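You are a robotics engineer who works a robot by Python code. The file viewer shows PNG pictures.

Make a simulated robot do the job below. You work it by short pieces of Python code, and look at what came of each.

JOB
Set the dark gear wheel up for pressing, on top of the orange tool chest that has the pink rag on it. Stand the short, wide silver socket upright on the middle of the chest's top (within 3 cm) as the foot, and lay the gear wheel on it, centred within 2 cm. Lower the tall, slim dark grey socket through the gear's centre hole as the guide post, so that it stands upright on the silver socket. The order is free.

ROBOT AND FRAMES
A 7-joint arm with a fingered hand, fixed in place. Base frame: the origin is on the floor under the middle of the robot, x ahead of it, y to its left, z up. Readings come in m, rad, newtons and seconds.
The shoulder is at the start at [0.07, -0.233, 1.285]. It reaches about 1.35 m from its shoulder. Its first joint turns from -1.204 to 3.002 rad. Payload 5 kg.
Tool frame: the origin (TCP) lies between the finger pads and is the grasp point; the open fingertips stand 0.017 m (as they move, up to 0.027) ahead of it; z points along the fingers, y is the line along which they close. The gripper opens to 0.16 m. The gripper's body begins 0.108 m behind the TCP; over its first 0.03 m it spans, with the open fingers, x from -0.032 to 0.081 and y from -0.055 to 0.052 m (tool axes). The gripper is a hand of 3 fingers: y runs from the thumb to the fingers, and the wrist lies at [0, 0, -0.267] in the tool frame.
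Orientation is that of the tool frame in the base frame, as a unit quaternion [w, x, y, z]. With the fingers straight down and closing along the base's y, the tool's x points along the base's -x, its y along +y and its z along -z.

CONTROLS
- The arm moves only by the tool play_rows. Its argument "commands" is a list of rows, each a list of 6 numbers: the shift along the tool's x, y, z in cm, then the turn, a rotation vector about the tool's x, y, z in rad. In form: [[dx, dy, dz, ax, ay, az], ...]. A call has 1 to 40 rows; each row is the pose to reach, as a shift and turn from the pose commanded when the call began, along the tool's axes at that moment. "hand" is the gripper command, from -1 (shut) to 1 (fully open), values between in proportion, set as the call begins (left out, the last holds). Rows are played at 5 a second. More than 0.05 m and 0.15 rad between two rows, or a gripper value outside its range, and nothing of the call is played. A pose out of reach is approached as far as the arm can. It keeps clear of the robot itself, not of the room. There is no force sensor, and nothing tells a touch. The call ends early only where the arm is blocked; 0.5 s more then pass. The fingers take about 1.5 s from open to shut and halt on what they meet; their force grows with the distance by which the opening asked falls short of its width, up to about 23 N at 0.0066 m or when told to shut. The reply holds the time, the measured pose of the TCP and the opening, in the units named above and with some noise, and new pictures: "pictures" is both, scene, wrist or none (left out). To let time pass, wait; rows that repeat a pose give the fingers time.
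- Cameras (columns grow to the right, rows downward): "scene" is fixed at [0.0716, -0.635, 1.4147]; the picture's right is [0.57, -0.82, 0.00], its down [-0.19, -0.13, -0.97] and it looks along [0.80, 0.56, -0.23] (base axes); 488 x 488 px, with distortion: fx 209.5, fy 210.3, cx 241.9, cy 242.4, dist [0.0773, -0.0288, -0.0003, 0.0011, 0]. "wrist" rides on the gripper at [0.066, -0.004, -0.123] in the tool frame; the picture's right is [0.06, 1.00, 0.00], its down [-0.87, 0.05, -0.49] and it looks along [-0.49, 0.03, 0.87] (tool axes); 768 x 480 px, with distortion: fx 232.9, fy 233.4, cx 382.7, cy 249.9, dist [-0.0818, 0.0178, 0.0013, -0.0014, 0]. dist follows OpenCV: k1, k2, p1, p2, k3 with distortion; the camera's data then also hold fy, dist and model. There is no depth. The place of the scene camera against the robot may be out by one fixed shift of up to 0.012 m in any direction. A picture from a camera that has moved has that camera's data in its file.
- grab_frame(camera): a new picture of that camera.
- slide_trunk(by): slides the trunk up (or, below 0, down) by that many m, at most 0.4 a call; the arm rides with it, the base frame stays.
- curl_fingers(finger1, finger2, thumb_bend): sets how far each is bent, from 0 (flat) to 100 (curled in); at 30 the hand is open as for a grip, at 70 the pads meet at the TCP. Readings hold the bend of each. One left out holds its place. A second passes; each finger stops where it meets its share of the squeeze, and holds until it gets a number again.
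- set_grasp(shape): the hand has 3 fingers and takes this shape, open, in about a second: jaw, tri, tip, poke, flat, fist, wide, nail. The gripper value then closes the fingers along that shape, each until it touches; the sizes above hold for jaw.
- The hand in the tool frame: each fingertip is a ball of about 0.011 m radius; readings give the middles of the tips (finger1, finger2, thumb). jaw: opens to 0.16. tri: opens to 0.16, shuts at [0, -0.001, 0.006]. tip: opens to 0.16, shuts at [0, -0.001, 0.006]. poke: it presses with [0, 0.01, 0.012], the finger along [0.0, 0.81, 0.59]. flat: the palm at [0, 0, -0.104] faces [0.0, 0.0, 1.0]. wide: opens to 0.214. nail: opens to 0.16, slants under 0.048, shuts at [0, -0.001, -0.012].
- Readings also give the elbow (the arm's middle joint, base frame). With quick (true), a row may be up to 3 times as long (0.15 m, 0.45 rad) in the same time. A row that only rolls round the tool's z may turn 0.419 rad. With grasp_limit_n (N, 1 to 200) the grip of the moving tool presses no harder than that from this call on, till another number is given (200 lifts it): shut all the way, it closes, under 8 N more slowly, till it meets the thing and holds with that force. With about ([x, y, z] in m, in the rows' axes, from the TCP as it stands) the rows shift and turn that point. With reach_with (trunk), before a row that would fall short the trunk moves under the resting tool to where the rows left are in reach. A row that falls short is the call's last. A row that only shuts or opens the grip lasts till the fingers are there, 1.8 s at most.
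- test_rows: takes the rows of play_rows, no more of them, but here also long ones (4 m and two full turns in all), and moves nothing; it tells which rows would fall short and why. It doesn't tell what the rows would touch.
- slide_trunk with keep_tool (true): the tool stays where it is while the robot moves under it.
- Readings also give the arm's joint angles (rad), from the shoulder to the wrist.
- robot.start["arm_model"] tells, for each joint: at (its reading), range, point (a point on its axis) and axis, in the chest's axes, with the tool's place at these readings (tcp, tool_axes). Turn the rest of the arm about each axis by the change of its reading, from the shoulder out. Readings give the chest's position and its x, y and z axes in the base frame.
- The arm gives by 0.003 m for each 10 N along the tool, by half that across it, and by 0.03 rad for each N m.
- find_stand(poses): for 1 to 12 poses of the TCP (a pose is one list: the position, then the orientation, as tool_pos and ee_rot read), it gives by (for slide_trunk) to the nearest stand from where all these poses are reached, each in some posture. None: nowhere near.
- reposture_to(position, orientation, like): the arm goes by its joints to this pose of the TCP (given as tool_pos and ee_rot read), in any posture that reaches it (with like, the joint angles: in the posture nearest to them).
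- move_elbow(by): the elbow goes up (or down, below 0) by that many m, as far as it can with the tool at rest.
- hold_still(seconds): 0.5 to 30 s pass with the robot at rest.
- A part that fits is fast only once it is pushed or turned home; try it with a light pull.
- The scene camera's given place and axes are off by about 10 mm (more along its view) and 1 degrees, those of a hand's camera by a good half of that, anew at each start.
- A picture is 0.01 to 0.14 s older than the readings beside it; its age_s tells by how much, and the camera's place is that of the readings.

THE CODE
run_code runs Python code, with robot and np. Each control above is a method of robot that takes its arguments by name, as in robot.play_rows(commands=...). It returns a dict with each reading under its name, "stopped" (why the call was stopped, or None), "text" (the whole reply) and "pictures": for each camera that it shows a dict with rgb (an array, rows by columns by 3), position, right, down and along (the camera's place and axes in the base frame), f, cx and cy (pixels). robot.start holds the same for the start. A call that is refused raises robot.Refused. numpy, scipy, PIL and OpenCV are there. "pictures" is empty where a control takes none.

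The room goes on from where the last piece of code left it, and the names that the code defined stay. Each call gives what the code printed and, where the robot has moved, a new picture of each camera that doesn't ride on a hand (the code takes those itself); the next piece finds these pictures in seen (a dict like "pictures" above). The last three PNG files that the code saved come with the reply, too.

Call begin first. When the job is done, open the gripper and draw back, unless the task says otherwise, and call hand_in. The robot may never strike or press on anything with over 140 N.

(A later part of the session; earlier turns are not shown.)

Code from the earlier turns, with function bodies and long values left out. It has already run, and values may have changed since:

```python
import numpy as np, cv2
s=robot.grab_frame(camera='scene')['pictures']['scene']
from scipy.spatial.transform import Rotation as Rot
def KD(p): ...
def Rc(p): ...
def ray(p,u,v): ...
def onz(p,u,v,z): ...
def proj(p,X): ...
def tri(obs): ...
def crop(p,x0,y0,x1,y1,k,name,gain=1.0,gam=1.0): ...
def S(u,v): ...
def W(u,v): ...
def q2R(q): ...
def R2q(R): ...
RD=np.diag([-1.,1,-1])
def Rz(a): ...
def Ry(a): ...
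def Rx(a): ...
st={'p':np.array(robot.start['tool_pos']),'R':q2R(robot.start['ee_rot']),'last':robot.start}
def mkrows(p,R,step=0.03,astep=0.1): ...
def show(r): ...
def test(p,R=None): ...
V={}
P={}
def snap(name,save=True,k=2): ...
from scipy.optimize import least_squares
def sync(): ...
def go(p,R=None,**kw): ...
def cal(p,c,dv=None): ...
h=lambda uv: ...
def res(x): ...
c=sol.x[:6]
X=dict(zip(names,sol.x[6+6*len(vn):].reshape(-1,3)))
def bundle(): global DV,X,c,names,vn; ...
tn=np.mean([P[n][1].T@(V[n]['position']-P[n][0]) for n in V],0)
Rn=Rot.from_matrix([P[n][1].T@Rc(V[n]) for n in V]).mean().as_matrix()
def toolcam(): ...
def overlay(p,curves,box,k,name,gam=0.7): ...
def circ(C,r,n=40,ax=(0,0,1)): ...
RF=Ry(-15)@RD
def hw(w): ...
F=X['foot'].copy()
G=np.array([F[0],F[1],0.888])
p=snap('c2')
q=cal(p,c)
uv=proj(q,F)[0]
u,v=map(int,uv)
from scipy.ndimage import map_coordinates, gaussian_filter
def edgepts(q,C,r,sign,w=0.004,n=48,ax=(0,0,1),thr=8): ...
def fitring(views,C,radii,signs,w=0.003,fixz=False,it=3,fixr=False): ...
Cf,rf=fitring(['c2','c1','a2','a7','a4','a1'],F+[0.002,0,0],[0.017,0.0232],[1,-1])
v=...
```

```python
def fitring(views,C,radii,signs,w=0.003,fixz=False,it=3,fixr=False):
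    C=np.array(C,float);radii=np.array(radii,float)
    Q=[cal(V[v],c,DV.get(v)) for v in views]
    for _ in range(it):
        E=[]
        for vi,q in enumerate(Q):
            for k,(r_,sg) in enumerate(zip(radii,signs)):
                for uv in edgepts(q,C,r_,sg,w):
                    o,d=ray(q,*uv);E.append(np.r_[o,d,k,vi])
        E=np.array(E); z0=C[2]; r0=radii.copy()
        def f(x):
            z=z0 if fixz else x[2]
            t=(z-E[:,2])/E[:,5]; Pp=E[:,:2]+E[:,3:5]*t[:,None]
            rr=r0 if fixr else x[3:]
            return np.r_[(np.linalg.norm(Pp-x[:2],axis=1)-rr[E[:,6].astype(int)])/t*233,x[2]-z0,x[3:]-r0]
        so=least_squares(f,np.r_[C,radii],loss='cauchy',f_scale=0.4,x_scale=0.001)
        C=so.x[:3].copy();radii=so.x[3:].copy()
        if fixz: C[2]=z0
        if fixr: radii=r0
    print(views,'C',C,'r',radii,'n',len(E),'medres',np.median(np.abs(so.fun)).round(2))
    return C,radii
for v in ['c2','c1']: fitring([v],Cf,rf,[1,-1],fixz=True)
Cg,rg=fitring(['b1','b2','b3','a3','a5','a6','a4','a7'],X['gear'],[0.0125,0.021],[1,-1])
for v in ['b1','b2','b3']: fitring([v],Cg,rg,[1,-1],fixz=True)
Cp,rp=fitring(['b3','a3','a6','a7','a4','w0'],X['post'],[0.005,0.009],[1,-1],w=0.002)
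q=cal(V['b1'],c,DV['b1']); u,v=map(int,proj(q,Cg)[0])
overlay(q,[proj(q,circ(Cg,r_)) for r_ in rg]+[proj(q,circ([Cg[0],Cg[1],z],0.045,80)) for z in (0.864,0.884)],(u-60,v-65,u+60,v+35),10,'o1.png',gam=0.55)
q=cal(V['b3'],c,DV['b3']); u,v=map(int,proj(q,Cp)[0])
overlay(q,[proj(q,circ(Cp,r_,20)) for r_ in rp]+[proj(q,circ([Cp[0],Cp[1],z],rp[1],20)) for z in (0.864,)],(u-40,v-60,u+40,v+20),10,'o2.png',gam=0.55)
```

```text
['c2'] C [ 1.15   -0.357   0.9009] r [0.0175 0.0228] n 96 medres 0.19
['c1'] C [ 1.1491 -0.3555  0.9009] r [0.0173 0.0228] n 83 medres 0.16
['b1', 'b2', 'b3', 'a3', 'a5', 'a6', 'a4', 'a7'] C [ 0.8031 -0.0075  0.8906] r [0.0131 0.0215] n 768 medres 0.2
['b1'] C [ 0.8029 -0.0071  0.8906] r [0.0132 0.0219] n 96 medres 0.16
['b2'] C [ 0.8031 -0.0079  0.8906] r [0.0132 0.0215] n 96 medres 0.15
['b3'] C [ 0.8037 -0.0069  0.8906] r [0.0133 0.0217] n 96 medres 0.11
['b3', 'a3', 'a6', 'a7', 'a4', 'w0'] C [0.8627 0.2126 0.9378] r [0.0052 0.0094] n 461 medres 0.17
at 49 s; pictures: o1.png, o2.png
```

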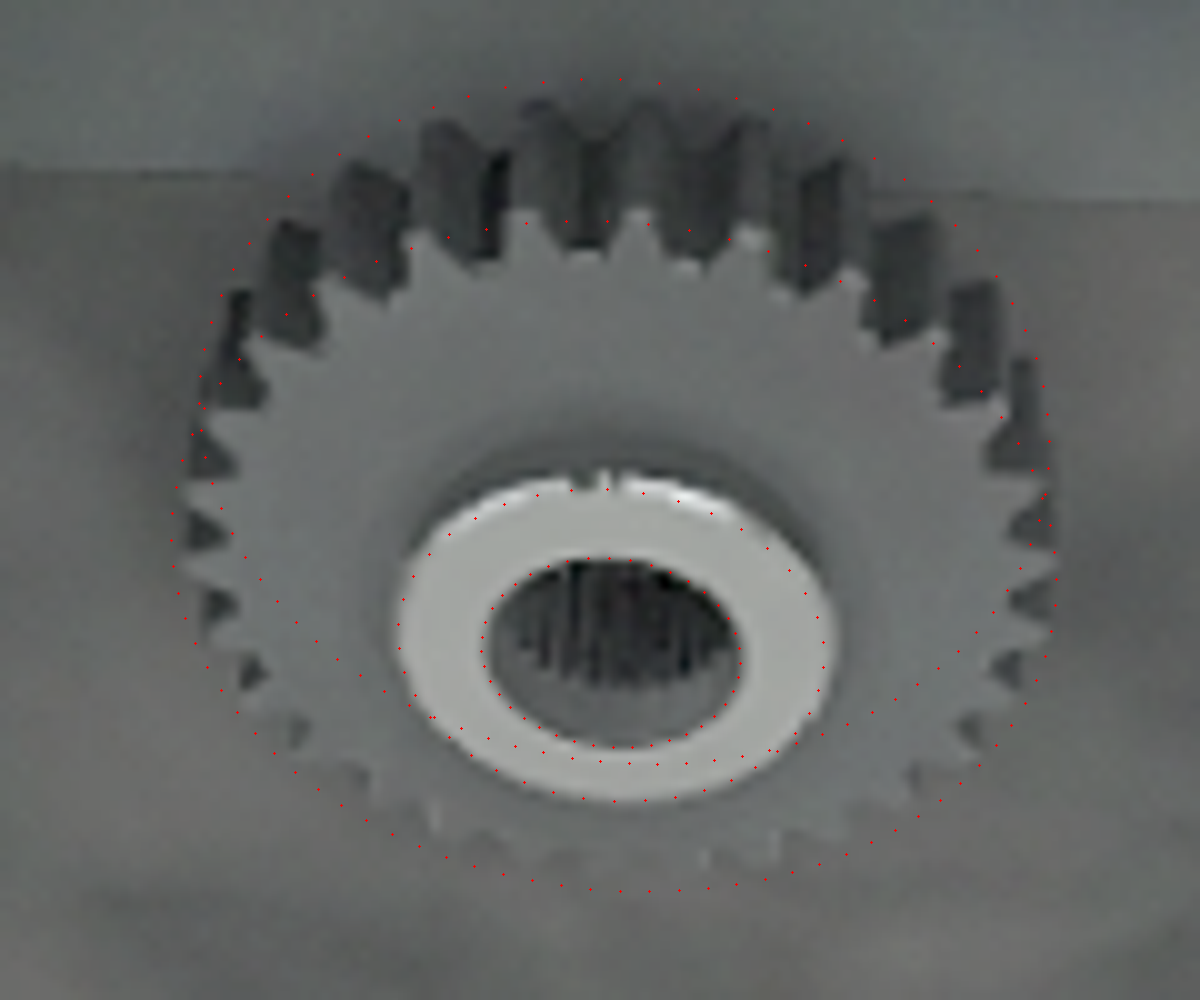

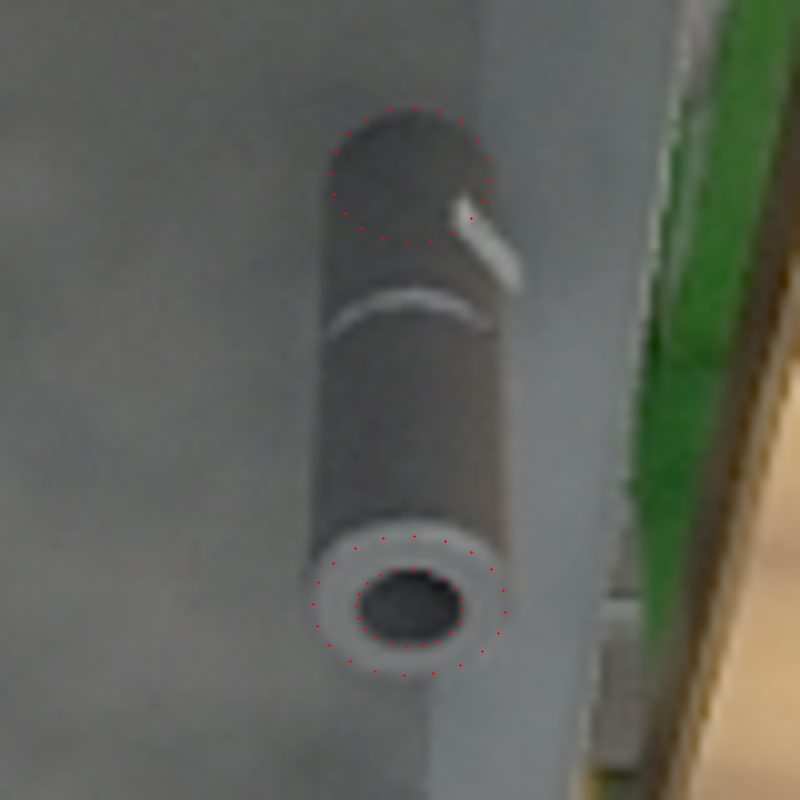

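```python
def meas(n=3):
    ps=[];Rs=[]
    for i in range(n):
        r=robot.play_rows(commands=[[0,0,0,0,0,0]]); ps.append(r['tool_pos']);Rs.append(q2R(r['ee_rot']))
    st['last']=r
    return np.mean(ps,0),Rot.from_matrix(Rs).mean().as_matrix()
pm,Rm=meas(); off=pm-st['p']; print('off',off)
Gf=np.array([1.1483,-0.3578,0.892])
go(Gf-off-RF[:,2]*0.03,RF,step=0.015)
go(Gf-off,RF,step=0.008,extra=2)
pm,Rm=meas(); print(pm,pm-Gf)
p=snap('c3')
fitring(['c3'],Cf,rf,[1,-1],fixz=True)
print(st['last']['text'])
crop(seen['scene'],280,240,380,320,8,'s.png')
```

```text
off [ 0.0018 -0.0016  0.0012]
t 51.0 pos [1.1406, -0.3582, 0.9187] err [ 1.9 -2.  -1.1] rerr [ 0.002 -0.003  0.   ] w 0.084 stop None
t 52.8 pos [1.1471, -0.3576, 0.8905] err [ 0.6 -1.4 -0.3] rerr [ 0.002 -0.003  0.   ] w 0.084 stop None
[ 1.1472 -0.3575  0.8906] [-0.0011  0.0003 -0.0014]
['c3'] C [ 1.15   -0.3547  0.9009] r [0.0177 0.0228] n 79 medres 0.25
clock: 53.7
tool_pos: [1.1472, -0.3575, 0.8906]
ee_rot: [0.132, 0.0, 0.991, 0.001]
grip_width: 0.084
shape: jaw
bend: [49.0, 49.0, 49.0]
fingertips: [[0.015, 0.0515, 0.0063], [-0.015, 0.0518, 0.0065], [0.0003, -0.0533, 0.0053]]
joint angles: [1.674, 0.304, -2.203, 0.607, -1.004, 0.433, 0.485]
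elbow: [0.6126, -0.3713, 1.3142]
joints allow a turn about the tool's z of: [2.967, -3.665]
trunk travel left (down, up): [-0.675, 0.265]
chest position: [0.0079, -0.0047, 1.2809]
chest axes: [[1.0, 0.0, -0.0062], [0.0, 1.0, 0.0035], [0.0062, -0.0035, 1.0]]
at 54 s; pictures: scene, c3.png, s.png
```

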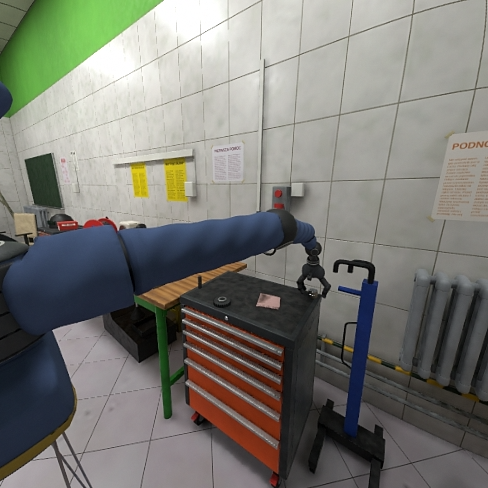

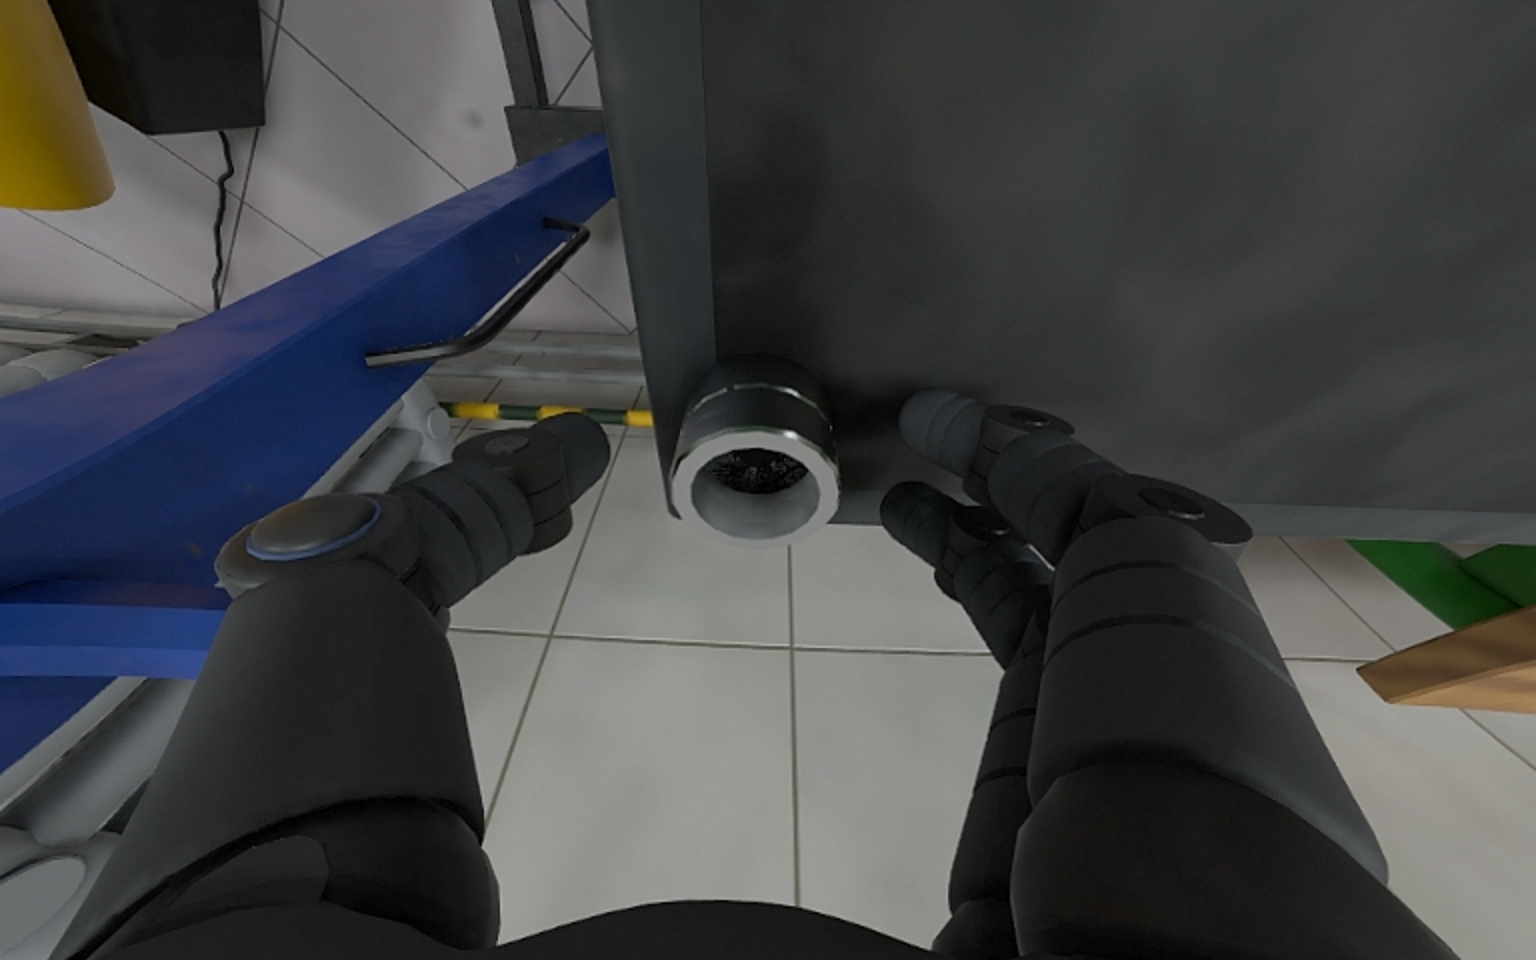

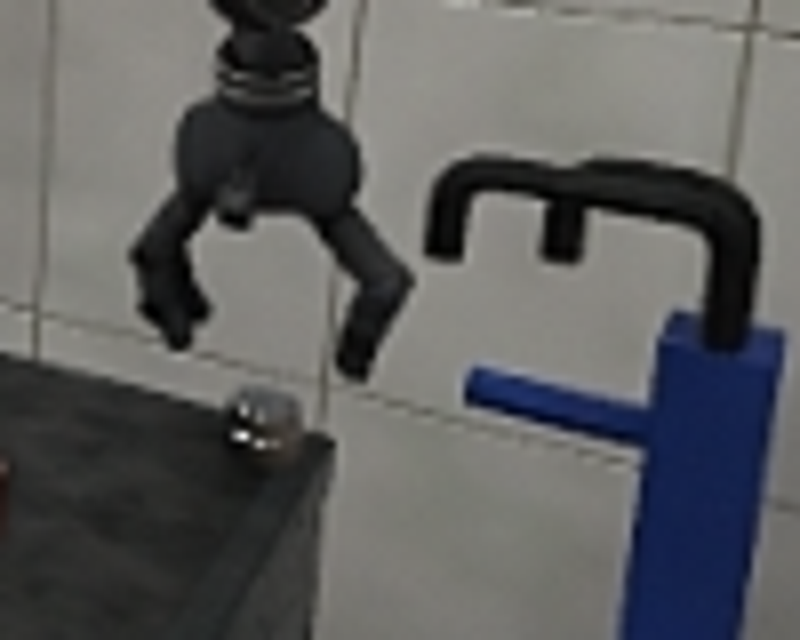

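```python
def camat(name,pos,R):
    # camera from an averaged tool pose and the calibrated mount
    q=dict(V[name]); q['position']=pos+R@tn; q['right'],q['down'],q['along']=(R@Rn).T; V[name]=q; return q
def look(name,n=4,save=True):
    pm,Rm=meas(n); snap(name,save); camat(name,pm,Rm); P[name]=(pm,Rm); return pm,Rm
camat('c3',pm,Rm); C3,_=fitring(['c3'],Cf,rf,[1,-1],fixz=True)
print('tip mid',pm+Rm@[0,0,0.006])
go(st['p']+[0.001,0.001,0.0005])
r=robot.play_rows(commands=[[0]*6]*8,hand=-1,grasp_limit_n=15); print(r['text'])
pm,Rm=look('c4'); C4,_=fitring(['c4'],Cf,rf,[1,-1],fixz=True); print(pm,Rm.T@(C4-pm))
go(st['p']+[-0.003,0.002,0.02],step=0.007,extra=1)
pm5,Rm5=look('c5'); print(pm5,st['last']['grip_width'],st['last']['fingertips'])
crop(V['c4'],290,150,470,310,6,'o1.png',gam=0.6);crop(V['c5'],290,150,470,310,6,'o2.png',gam=0.6)
```

```text
['c3'] C [ 1.1485 -0.3561  0.9009] r [0.0175 0.0225] n 79 medres 0.2
tip mid [ 1.1488 -0.3575  0.8848]
t 54.2 pos [1.1493, -0.3556, 0.8909] err [ 1.8 -0.4 -0.4] rerr [ 0.002 -0.003  0.   ] w 0.084 stop None
clock: 57.6
tool_pos: [1.1493, -0.3559, 0.8905]
ee_rot: [0.132, 0.001, 0.991, 0.001]
grip_width: 0.037
shape: jaw
bend: [61.0, 62.0, 60.0]
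fingertips: [[0.0153, 0.0294, 0.0059], [-0.0145, 0.0261, 0.0055], [-0.0001, -0.0319, 0.0047]]
joint angles: [1.672, 0.298, -2.203, 0.6, -1.005, 0.436, 0.483]
elbow: [0.6141, -0.3692, 1.3127]
joints allow a turn about the tool's z of: [2.967, -3.665]
trunk travel left (down, up): [-0.675, 0.265]
chest position: [0.008, -0.0047, 1.2809]
chest axes: [[1.0, 0.0, -0.0063], [0.0, 1.0, 0.0035], [0.0063, -0.0035, 1.0]]
['c4'] C [ 1.1493 -0.356   0.9009] r [0.0174 0.0224] n 81 medres 0.26
[ 1.1493 -0.3559  0.8905] [-0.0027 -0.     -0.01  ]
t 60.1 pos [1.145, -0.3549, 0.9103] err [ 0.5 -1.7 -1. ] rerr [-0.     0.001  0.002] w 0.0368 stop None
[ 1.145  -0.3548  0.9104] 0.0368 [[0.0153, 0.0294, 0.0059], [-0.0145, 0.025, 0.0059], [-0.0004, -0.0314, 0.005]]
at 61 s; pictures: scene, c5.png, o1.png, o2.png
```

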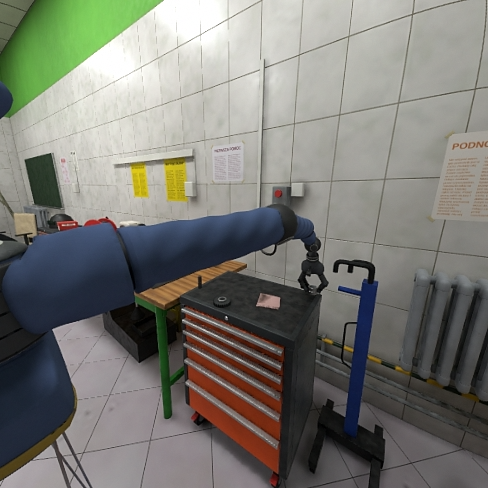

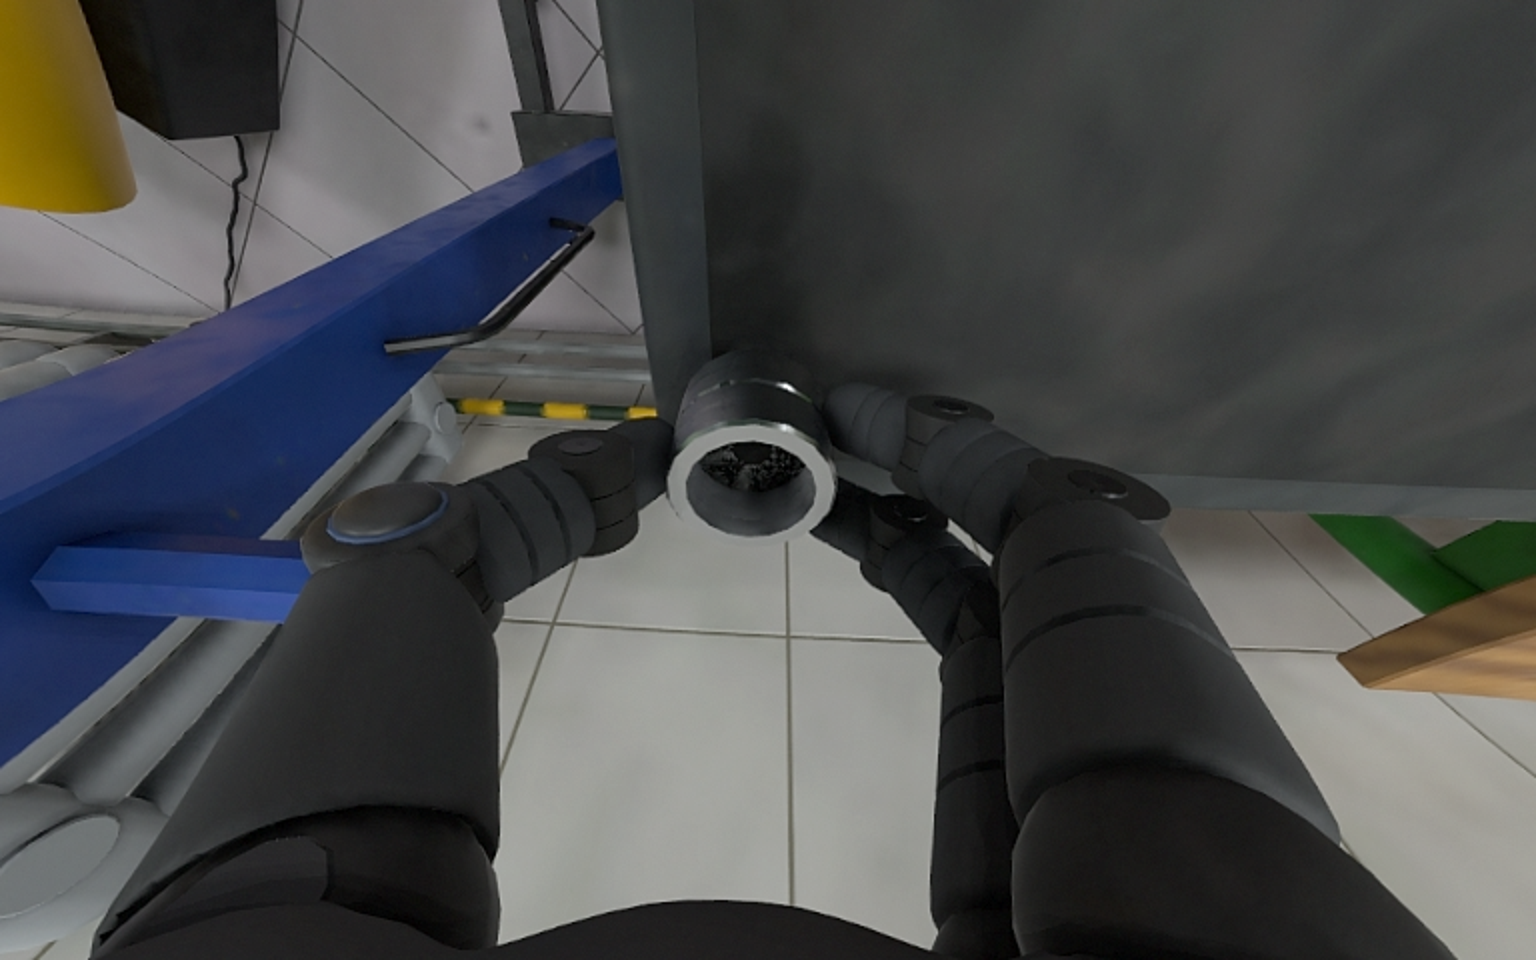

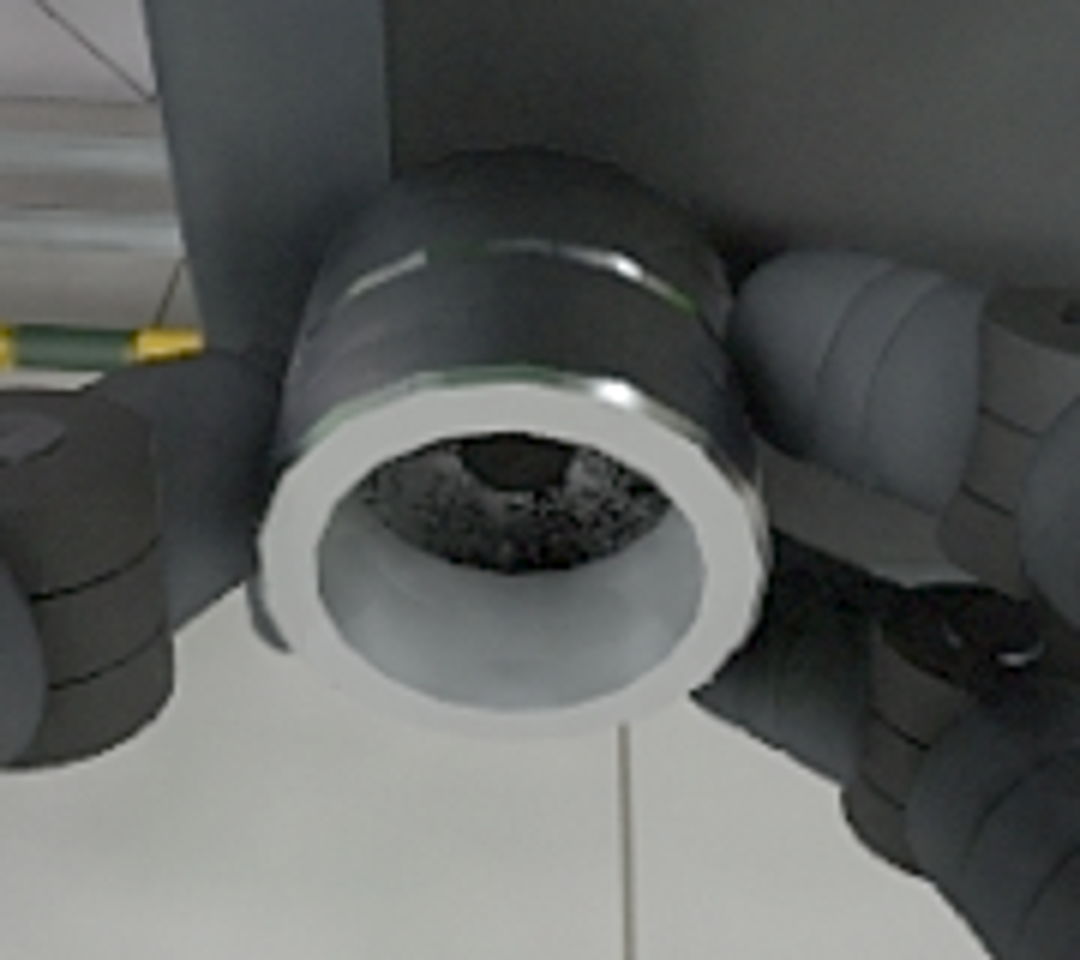

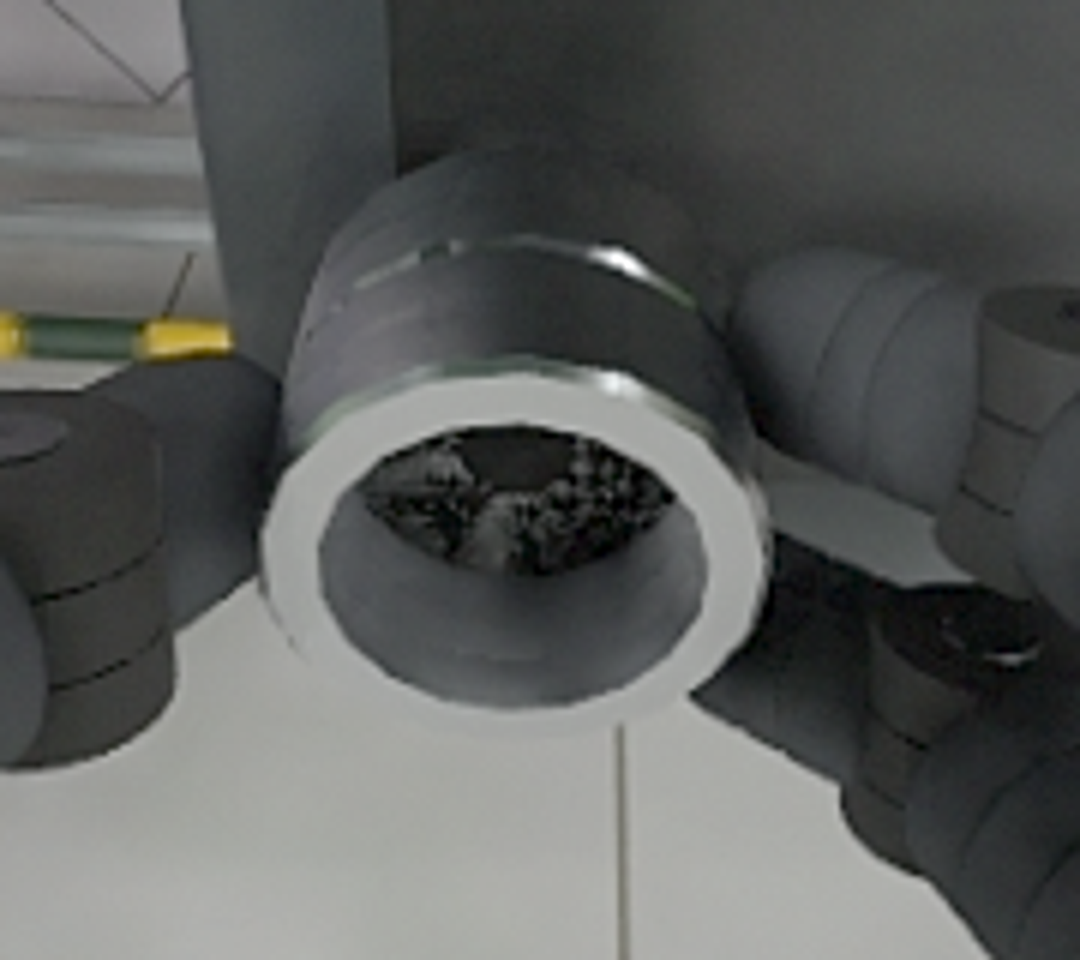

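```python
for uv in [(916,385),(888,232),(737,292),(781,420)]:
    print('rag',onz(cal(V['a2'],c),*h(uv),0.872))
CEN=np.array([0.9695,-0.0753])
go(st['p']+[-0.02,0.005,0.05],step=0.015)
go([CEN[0],CEN[1],0.95],RF,step=0.02,extra=2)
pm,Rm=look('d1'); print(pm,st['last']['grip_width'],st['last']['fingertips'])
q=cal(V['d1'],c)
C5,_=fitring(['d1'],pm+Rm@[-0.0027,0,-0.01],rf,[1,-1],fixz=True); print(Rm.T@(C5-pm))
```

```text
rag [ 0.9816 -0.1263  0.872 ]
rag [ 0.8801 -0.1667  0.872 ]
rag [ 0.9252 -0.2652  0.872 ]
rag [ 1.0171 -0.2273  0.872 ]
t 63.0 pos [1.125, -0.3485, 0.9621] err [ 0.5 -0.3  0.8] rerr [0.002 0.001 0.   ] w 0.0368 stop None
t 67.5 pos [0.9723, -0.074, 0.9489] err [ 2.8  1.3 -1.1] rerr [-0.     0.003  0.002] w 0.0368 stop None
[ 0.9723 -0.0742  0.9491] 0.0368 [[0.0153, 0.0294, 0.0059], [-0.0145, 0.025, 0.0059], [-0.0004, -0.0314, 0.005]]
['d1'] C [ 0.9718 -0.0741  0.9595] r [0.0175 0.0225] n 96 medres 0.28
[-0.0022  0.0001 -0.0101]
at 69 s; pictures: scene, d1.png
```

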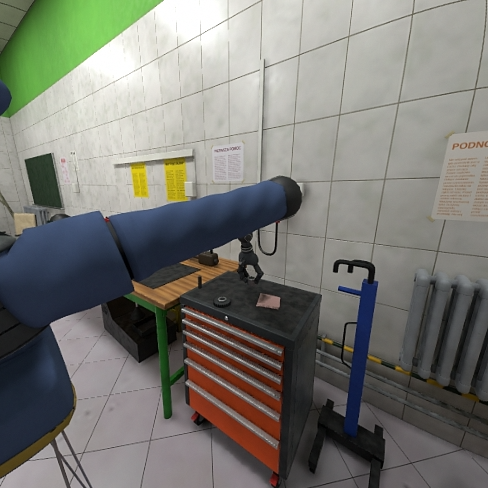

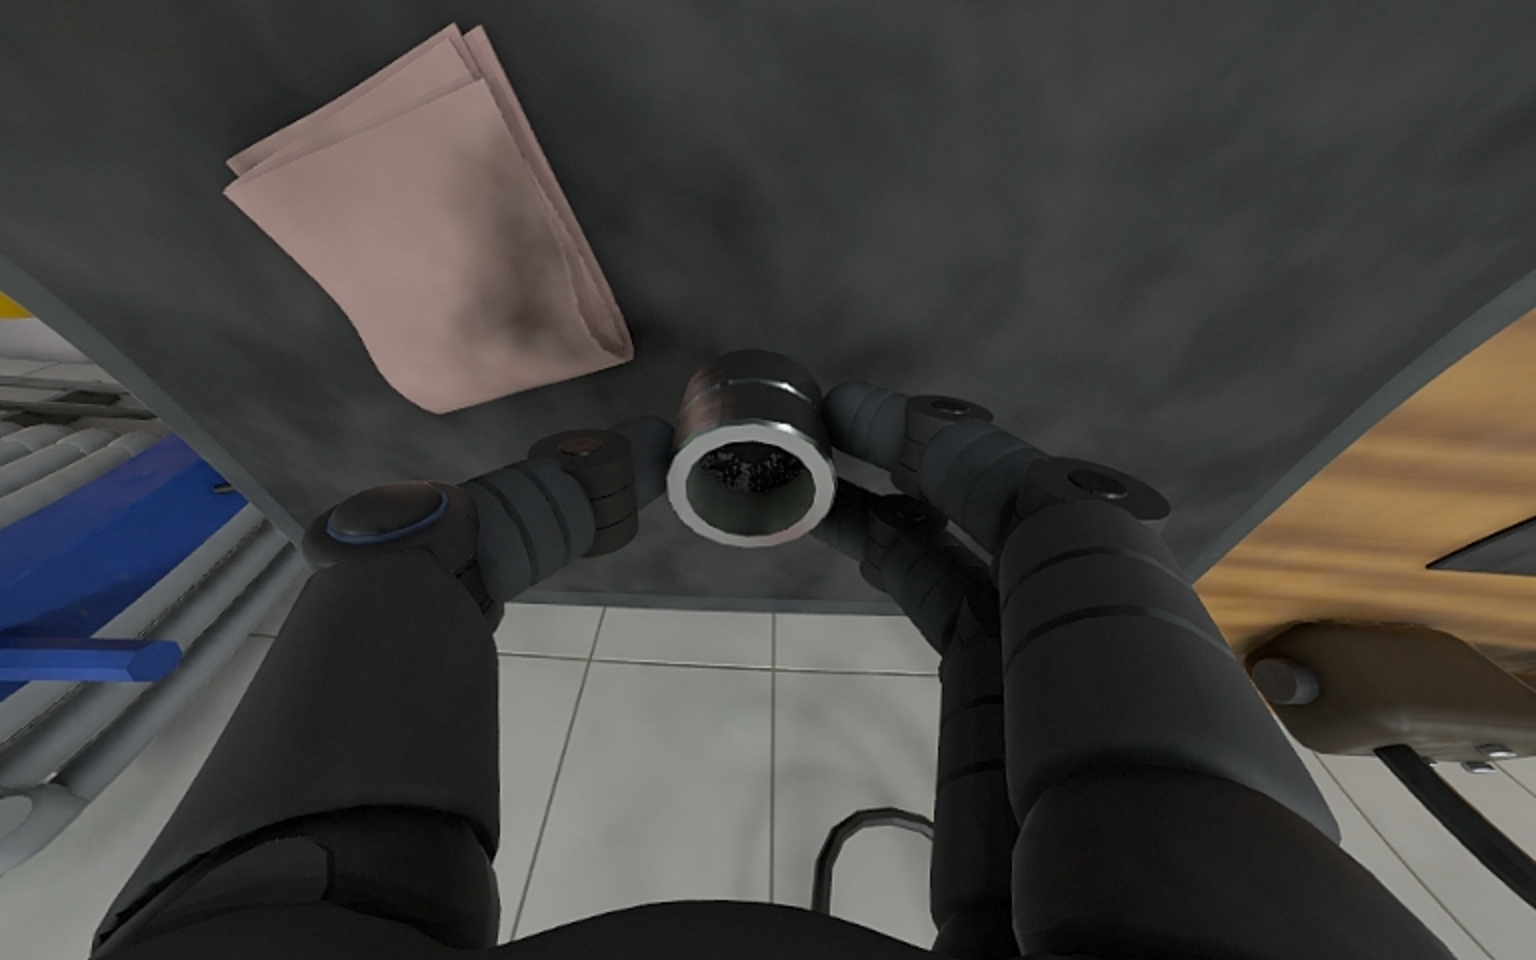

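```python
off=pm-st['p']
T=np.array([0.968,-0.072,0.8905])
go(T-off+[0,0,0.015],step=0.012,extra=1)
pm,Rm=meas(); off=pm-st['p']; print(pm)
go(T-off+[0,0,0.003],step=0.004,extra=1)
pm,Rm=look('d2',save=False); print(pm)
go(st['p']+[0,0,-0.0035],step=0.002,extra=1)
pm,Rm=look('d3'); print(pm,st['last']['grip_width'],st['last']['fingertips'])
for n in ('d2','d3'):
    t,R=P[n]; C5,_=fitring([n],t+R@[-0.0027,0,-0.01],rf,[1,-1],fixz=True); print(R.T@(C5-t))
crop(V['d2'],250,130,470,310,5,'o1.png',gam=0.6);crop(V['d3'],250,130,470,310,5,'o2.png',gam=0.6)
```

```text
t 69.8 pos [0.9679, -0.0755, 0.9055] err [ 2.7 -2.4 -0.9] rerr [0.    0.001 0.   ] w 0.0368 stop None
[ 0.9678 -0.075   0.9057]
t 72.2 pos [0.9662, -0.0703, 0.8939] err [ 0.7 -0.2 -0.3] rerr [0.002 0.001 0.   ] w 0.0375 stop None
[ 0.9663 -0.0703  0.8939]
t 74.5 pos [0.9673, -0.0698, 0.8907] err [1.8 0.3 0. ] rerr [0.002 0.001 0.   ] w 0.0375 stop None
[ 0.9674 -0.0698  0.8907] 0.0375 [[0.0146, 0.0285, 0.0054], [-0.0145, 0.025, 0.0059], [0.0001, -0.032, 0.0054]]
['d2'] C [ 0.966  -0.0706  0.9042] r [0.0175 0.0224] n 96 medres 0.24
[-0.0024 -0.0004 -0.0101]
['d3'] C [ 0.9673 -0.0705  0.9011] r [0.0175 0.0224] n 96 medres 0.24
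[-0.0026 -0.0007 -0.01  ]
at 76 s; pictures: scene, d3.png, o1.png, o2.png
```

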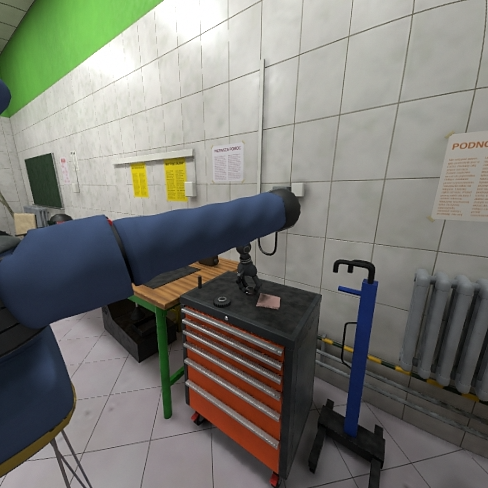

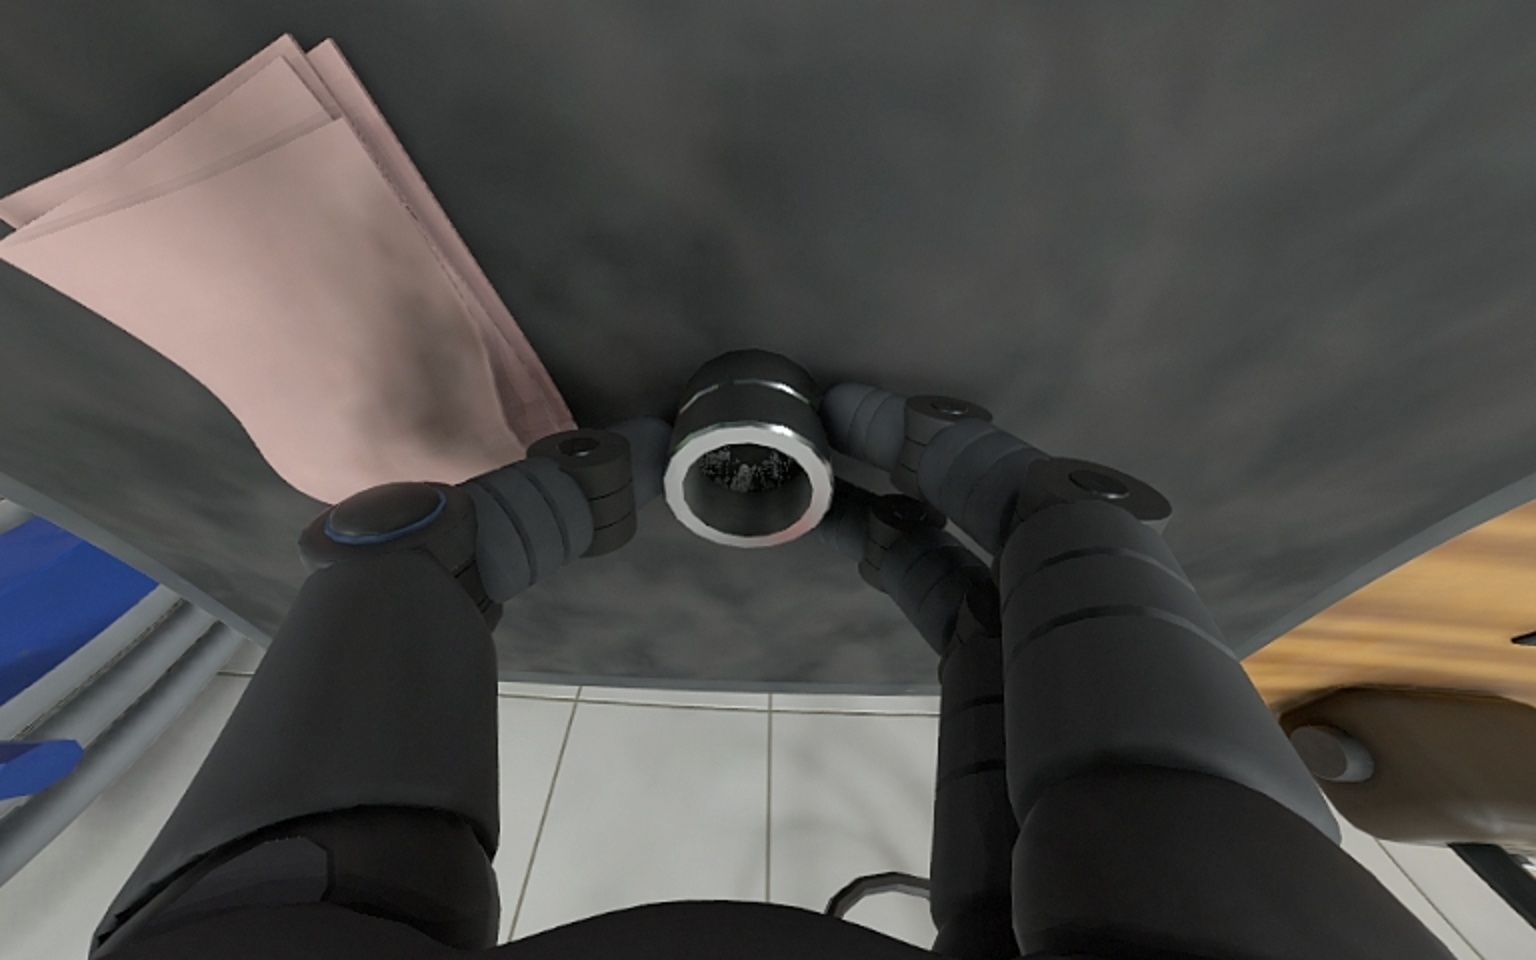

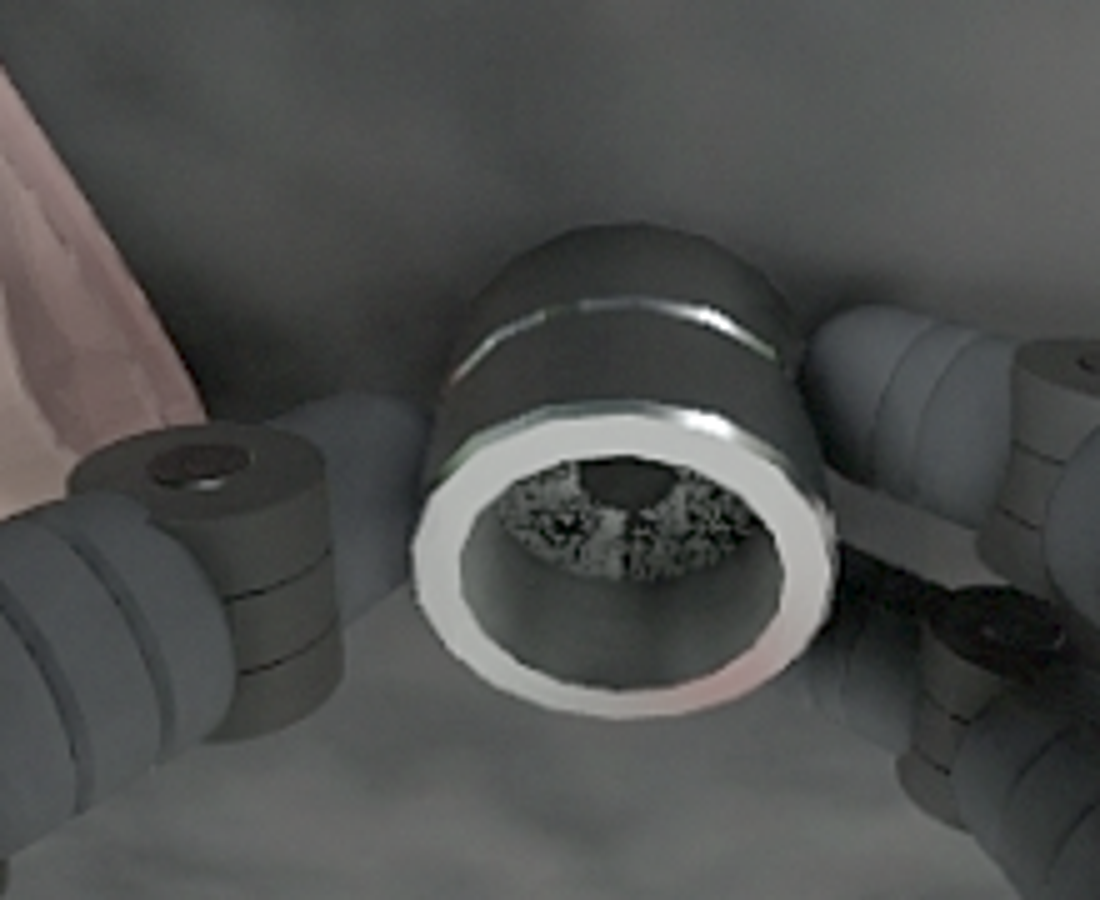

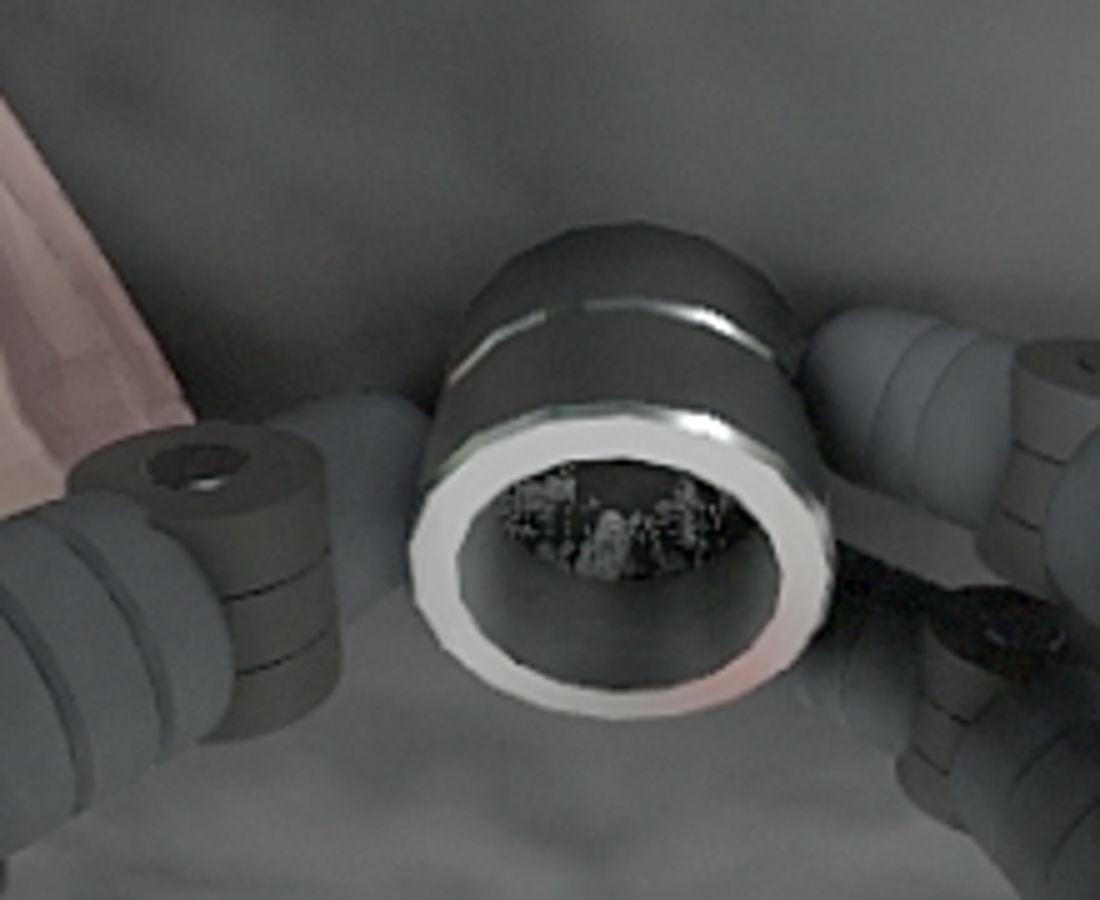

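```python
go(st['p']+[0,0,-0.0006],extra=1)
r=robot.play_rows(commands=[[0]*6]*6,hand=hw(0.062)); print(r['grip_width'],r['fingertips'])
pm,Rm=look('d4',save=False); fitring(['d4'],[0.9673,-0.0705,0.901],rf,[1,-1],fixz=True)
go(st['p']+[0,0,0.05],step=0.01,extra=1)
pm,Rm=look('d5',save=False); fitring(['d5'],[0.9673,-0.0705,0.901],rf,[1,-1],fixz=True)
go([1.0,-0.07,0.97],RD,hand=hw(0.125),extra=2); look('d6')
go([0.88,-0.05,0.97],RD,extra=2); look('d7',save=False)
Cf2,rf2=fitring(['d4','d5','d6','d7'],[0.9673,-0.0705,0.901],rf,[1,-1])
for v in ['d6','d7']: fitring([v],Cf2,rf,[1,-1],fixz=True)
go([0.803,-0.0075,0.95],RD,extra=2); look('e1')
Cg2,_=fitring(['e1','d7','b1','b2','b3'],Cg,rg,[1,-1])
for v in ['e1','d7']: fitring([v],Cg2,rg,[1,-1],fixz=True)
print(st['last']['text'])
```

```text
t 76.1 pos [0.9674, -0.0698, 0.8907] err [1.9 0.3 0.6] rerr [0.002 0.001 0.   ] w 0.0375 stop None
0.0617 [[0.0154, 0.04, 0.0062], [-0.0148, 0.0424, 0.0061], [0.0004, -0.0433, 0.0049]]
['d4'] C [ 0.9682 -0.0718  0.901 ] r [0.0177 0.0227] n 96 medres 0.24
t 81.1 pos [0.9656, -0.0703, 0.9402] err [ 0.1 -0.2  0.1] rerr [0.002 0.001 0.   ] w 0.0617 stop None
['d5'] C [ 0.9664 -0.0709  0.901 ] r [0.0174 0.0225] n 96 medres 0.21
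t 83.7 pos [1.0027, -0.0706, 0.9727] err [ 2.7 -0.6  2.7] rerr [ 0.     0.    -0.002] w 0.1259 stop None
t 86.8 pos [0.8816, -0.0493, 0.969] err [ 1.6  0.7 -1. ] rerr [ 0.     0.    -0.002] w 0.1259 stop None
['d4', 'd5', 'd6', 'd7'] C [ 0.9674 -0.0716  0.9017] r [0.0175 0.0226] n 384 medres 0.49
['d6'] C [ 0.9675 -0.0716  0.9017] r [0.0175 0.0227] n 96 medres 0.18
['d7'] C [ 0.9666 -0.0713  0.9017] r [0.0172 0.0224] n 96 medres 0.15
t 89.3 pos [0.8037, -0.0071, 0.9499] err [ 0.7  0.4 -0.1] rerr [-0.002 -0.002 -0.002] w 0.1259 stop None
['e1', 'd7', 'b1', 'b2', 'b3'] C [ 0.8034 -0.0077  0.8901] r [0.0132 0.0215] n 479 medres 0.34
['e1'] C [ 0.8016 -0.0074  0.8901] r [0.0133 0.0215] n 96 medres 0.05
['d7'] C [ 0.8035 -0.0077  0.8901] r [0.0132 0.0213] n 96 medres 0.01
clock: 90.4
tool_pos: [0.8037, -0.007, 0.9501]
ee_rot: [0.0, 0.001, 1.0, -0.001]
grip_width: 0.1259
shape: jaw
bend: [39.0, 39.0, 39.0]
fingertips: [[0.0154, 0.0734, 0.0059], [-0.0153, 0.0727, 0.0065], [0.0002, -0.0744, 0.0046]]
joint angles: [1.887, 0.293, -1.998, 1.616, -1.225, 0.281, 1.311]
elbow: [0.5949, -0.3615, 1.4403]
joints allow a turn about the tool's z of: [1.745, -4.538]
trunk travel left (down, up): [-0.675, 0.265]
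chest position: [0.007, -0.0038, 1.2839]
chest axes: [[1.0, 0.0, -0.0053], [0.0, 1.0, 0.0024], [0.0053, -0.0024, 1.0]]
at 90 s; pictures: scene, d6.png, e1.png
```

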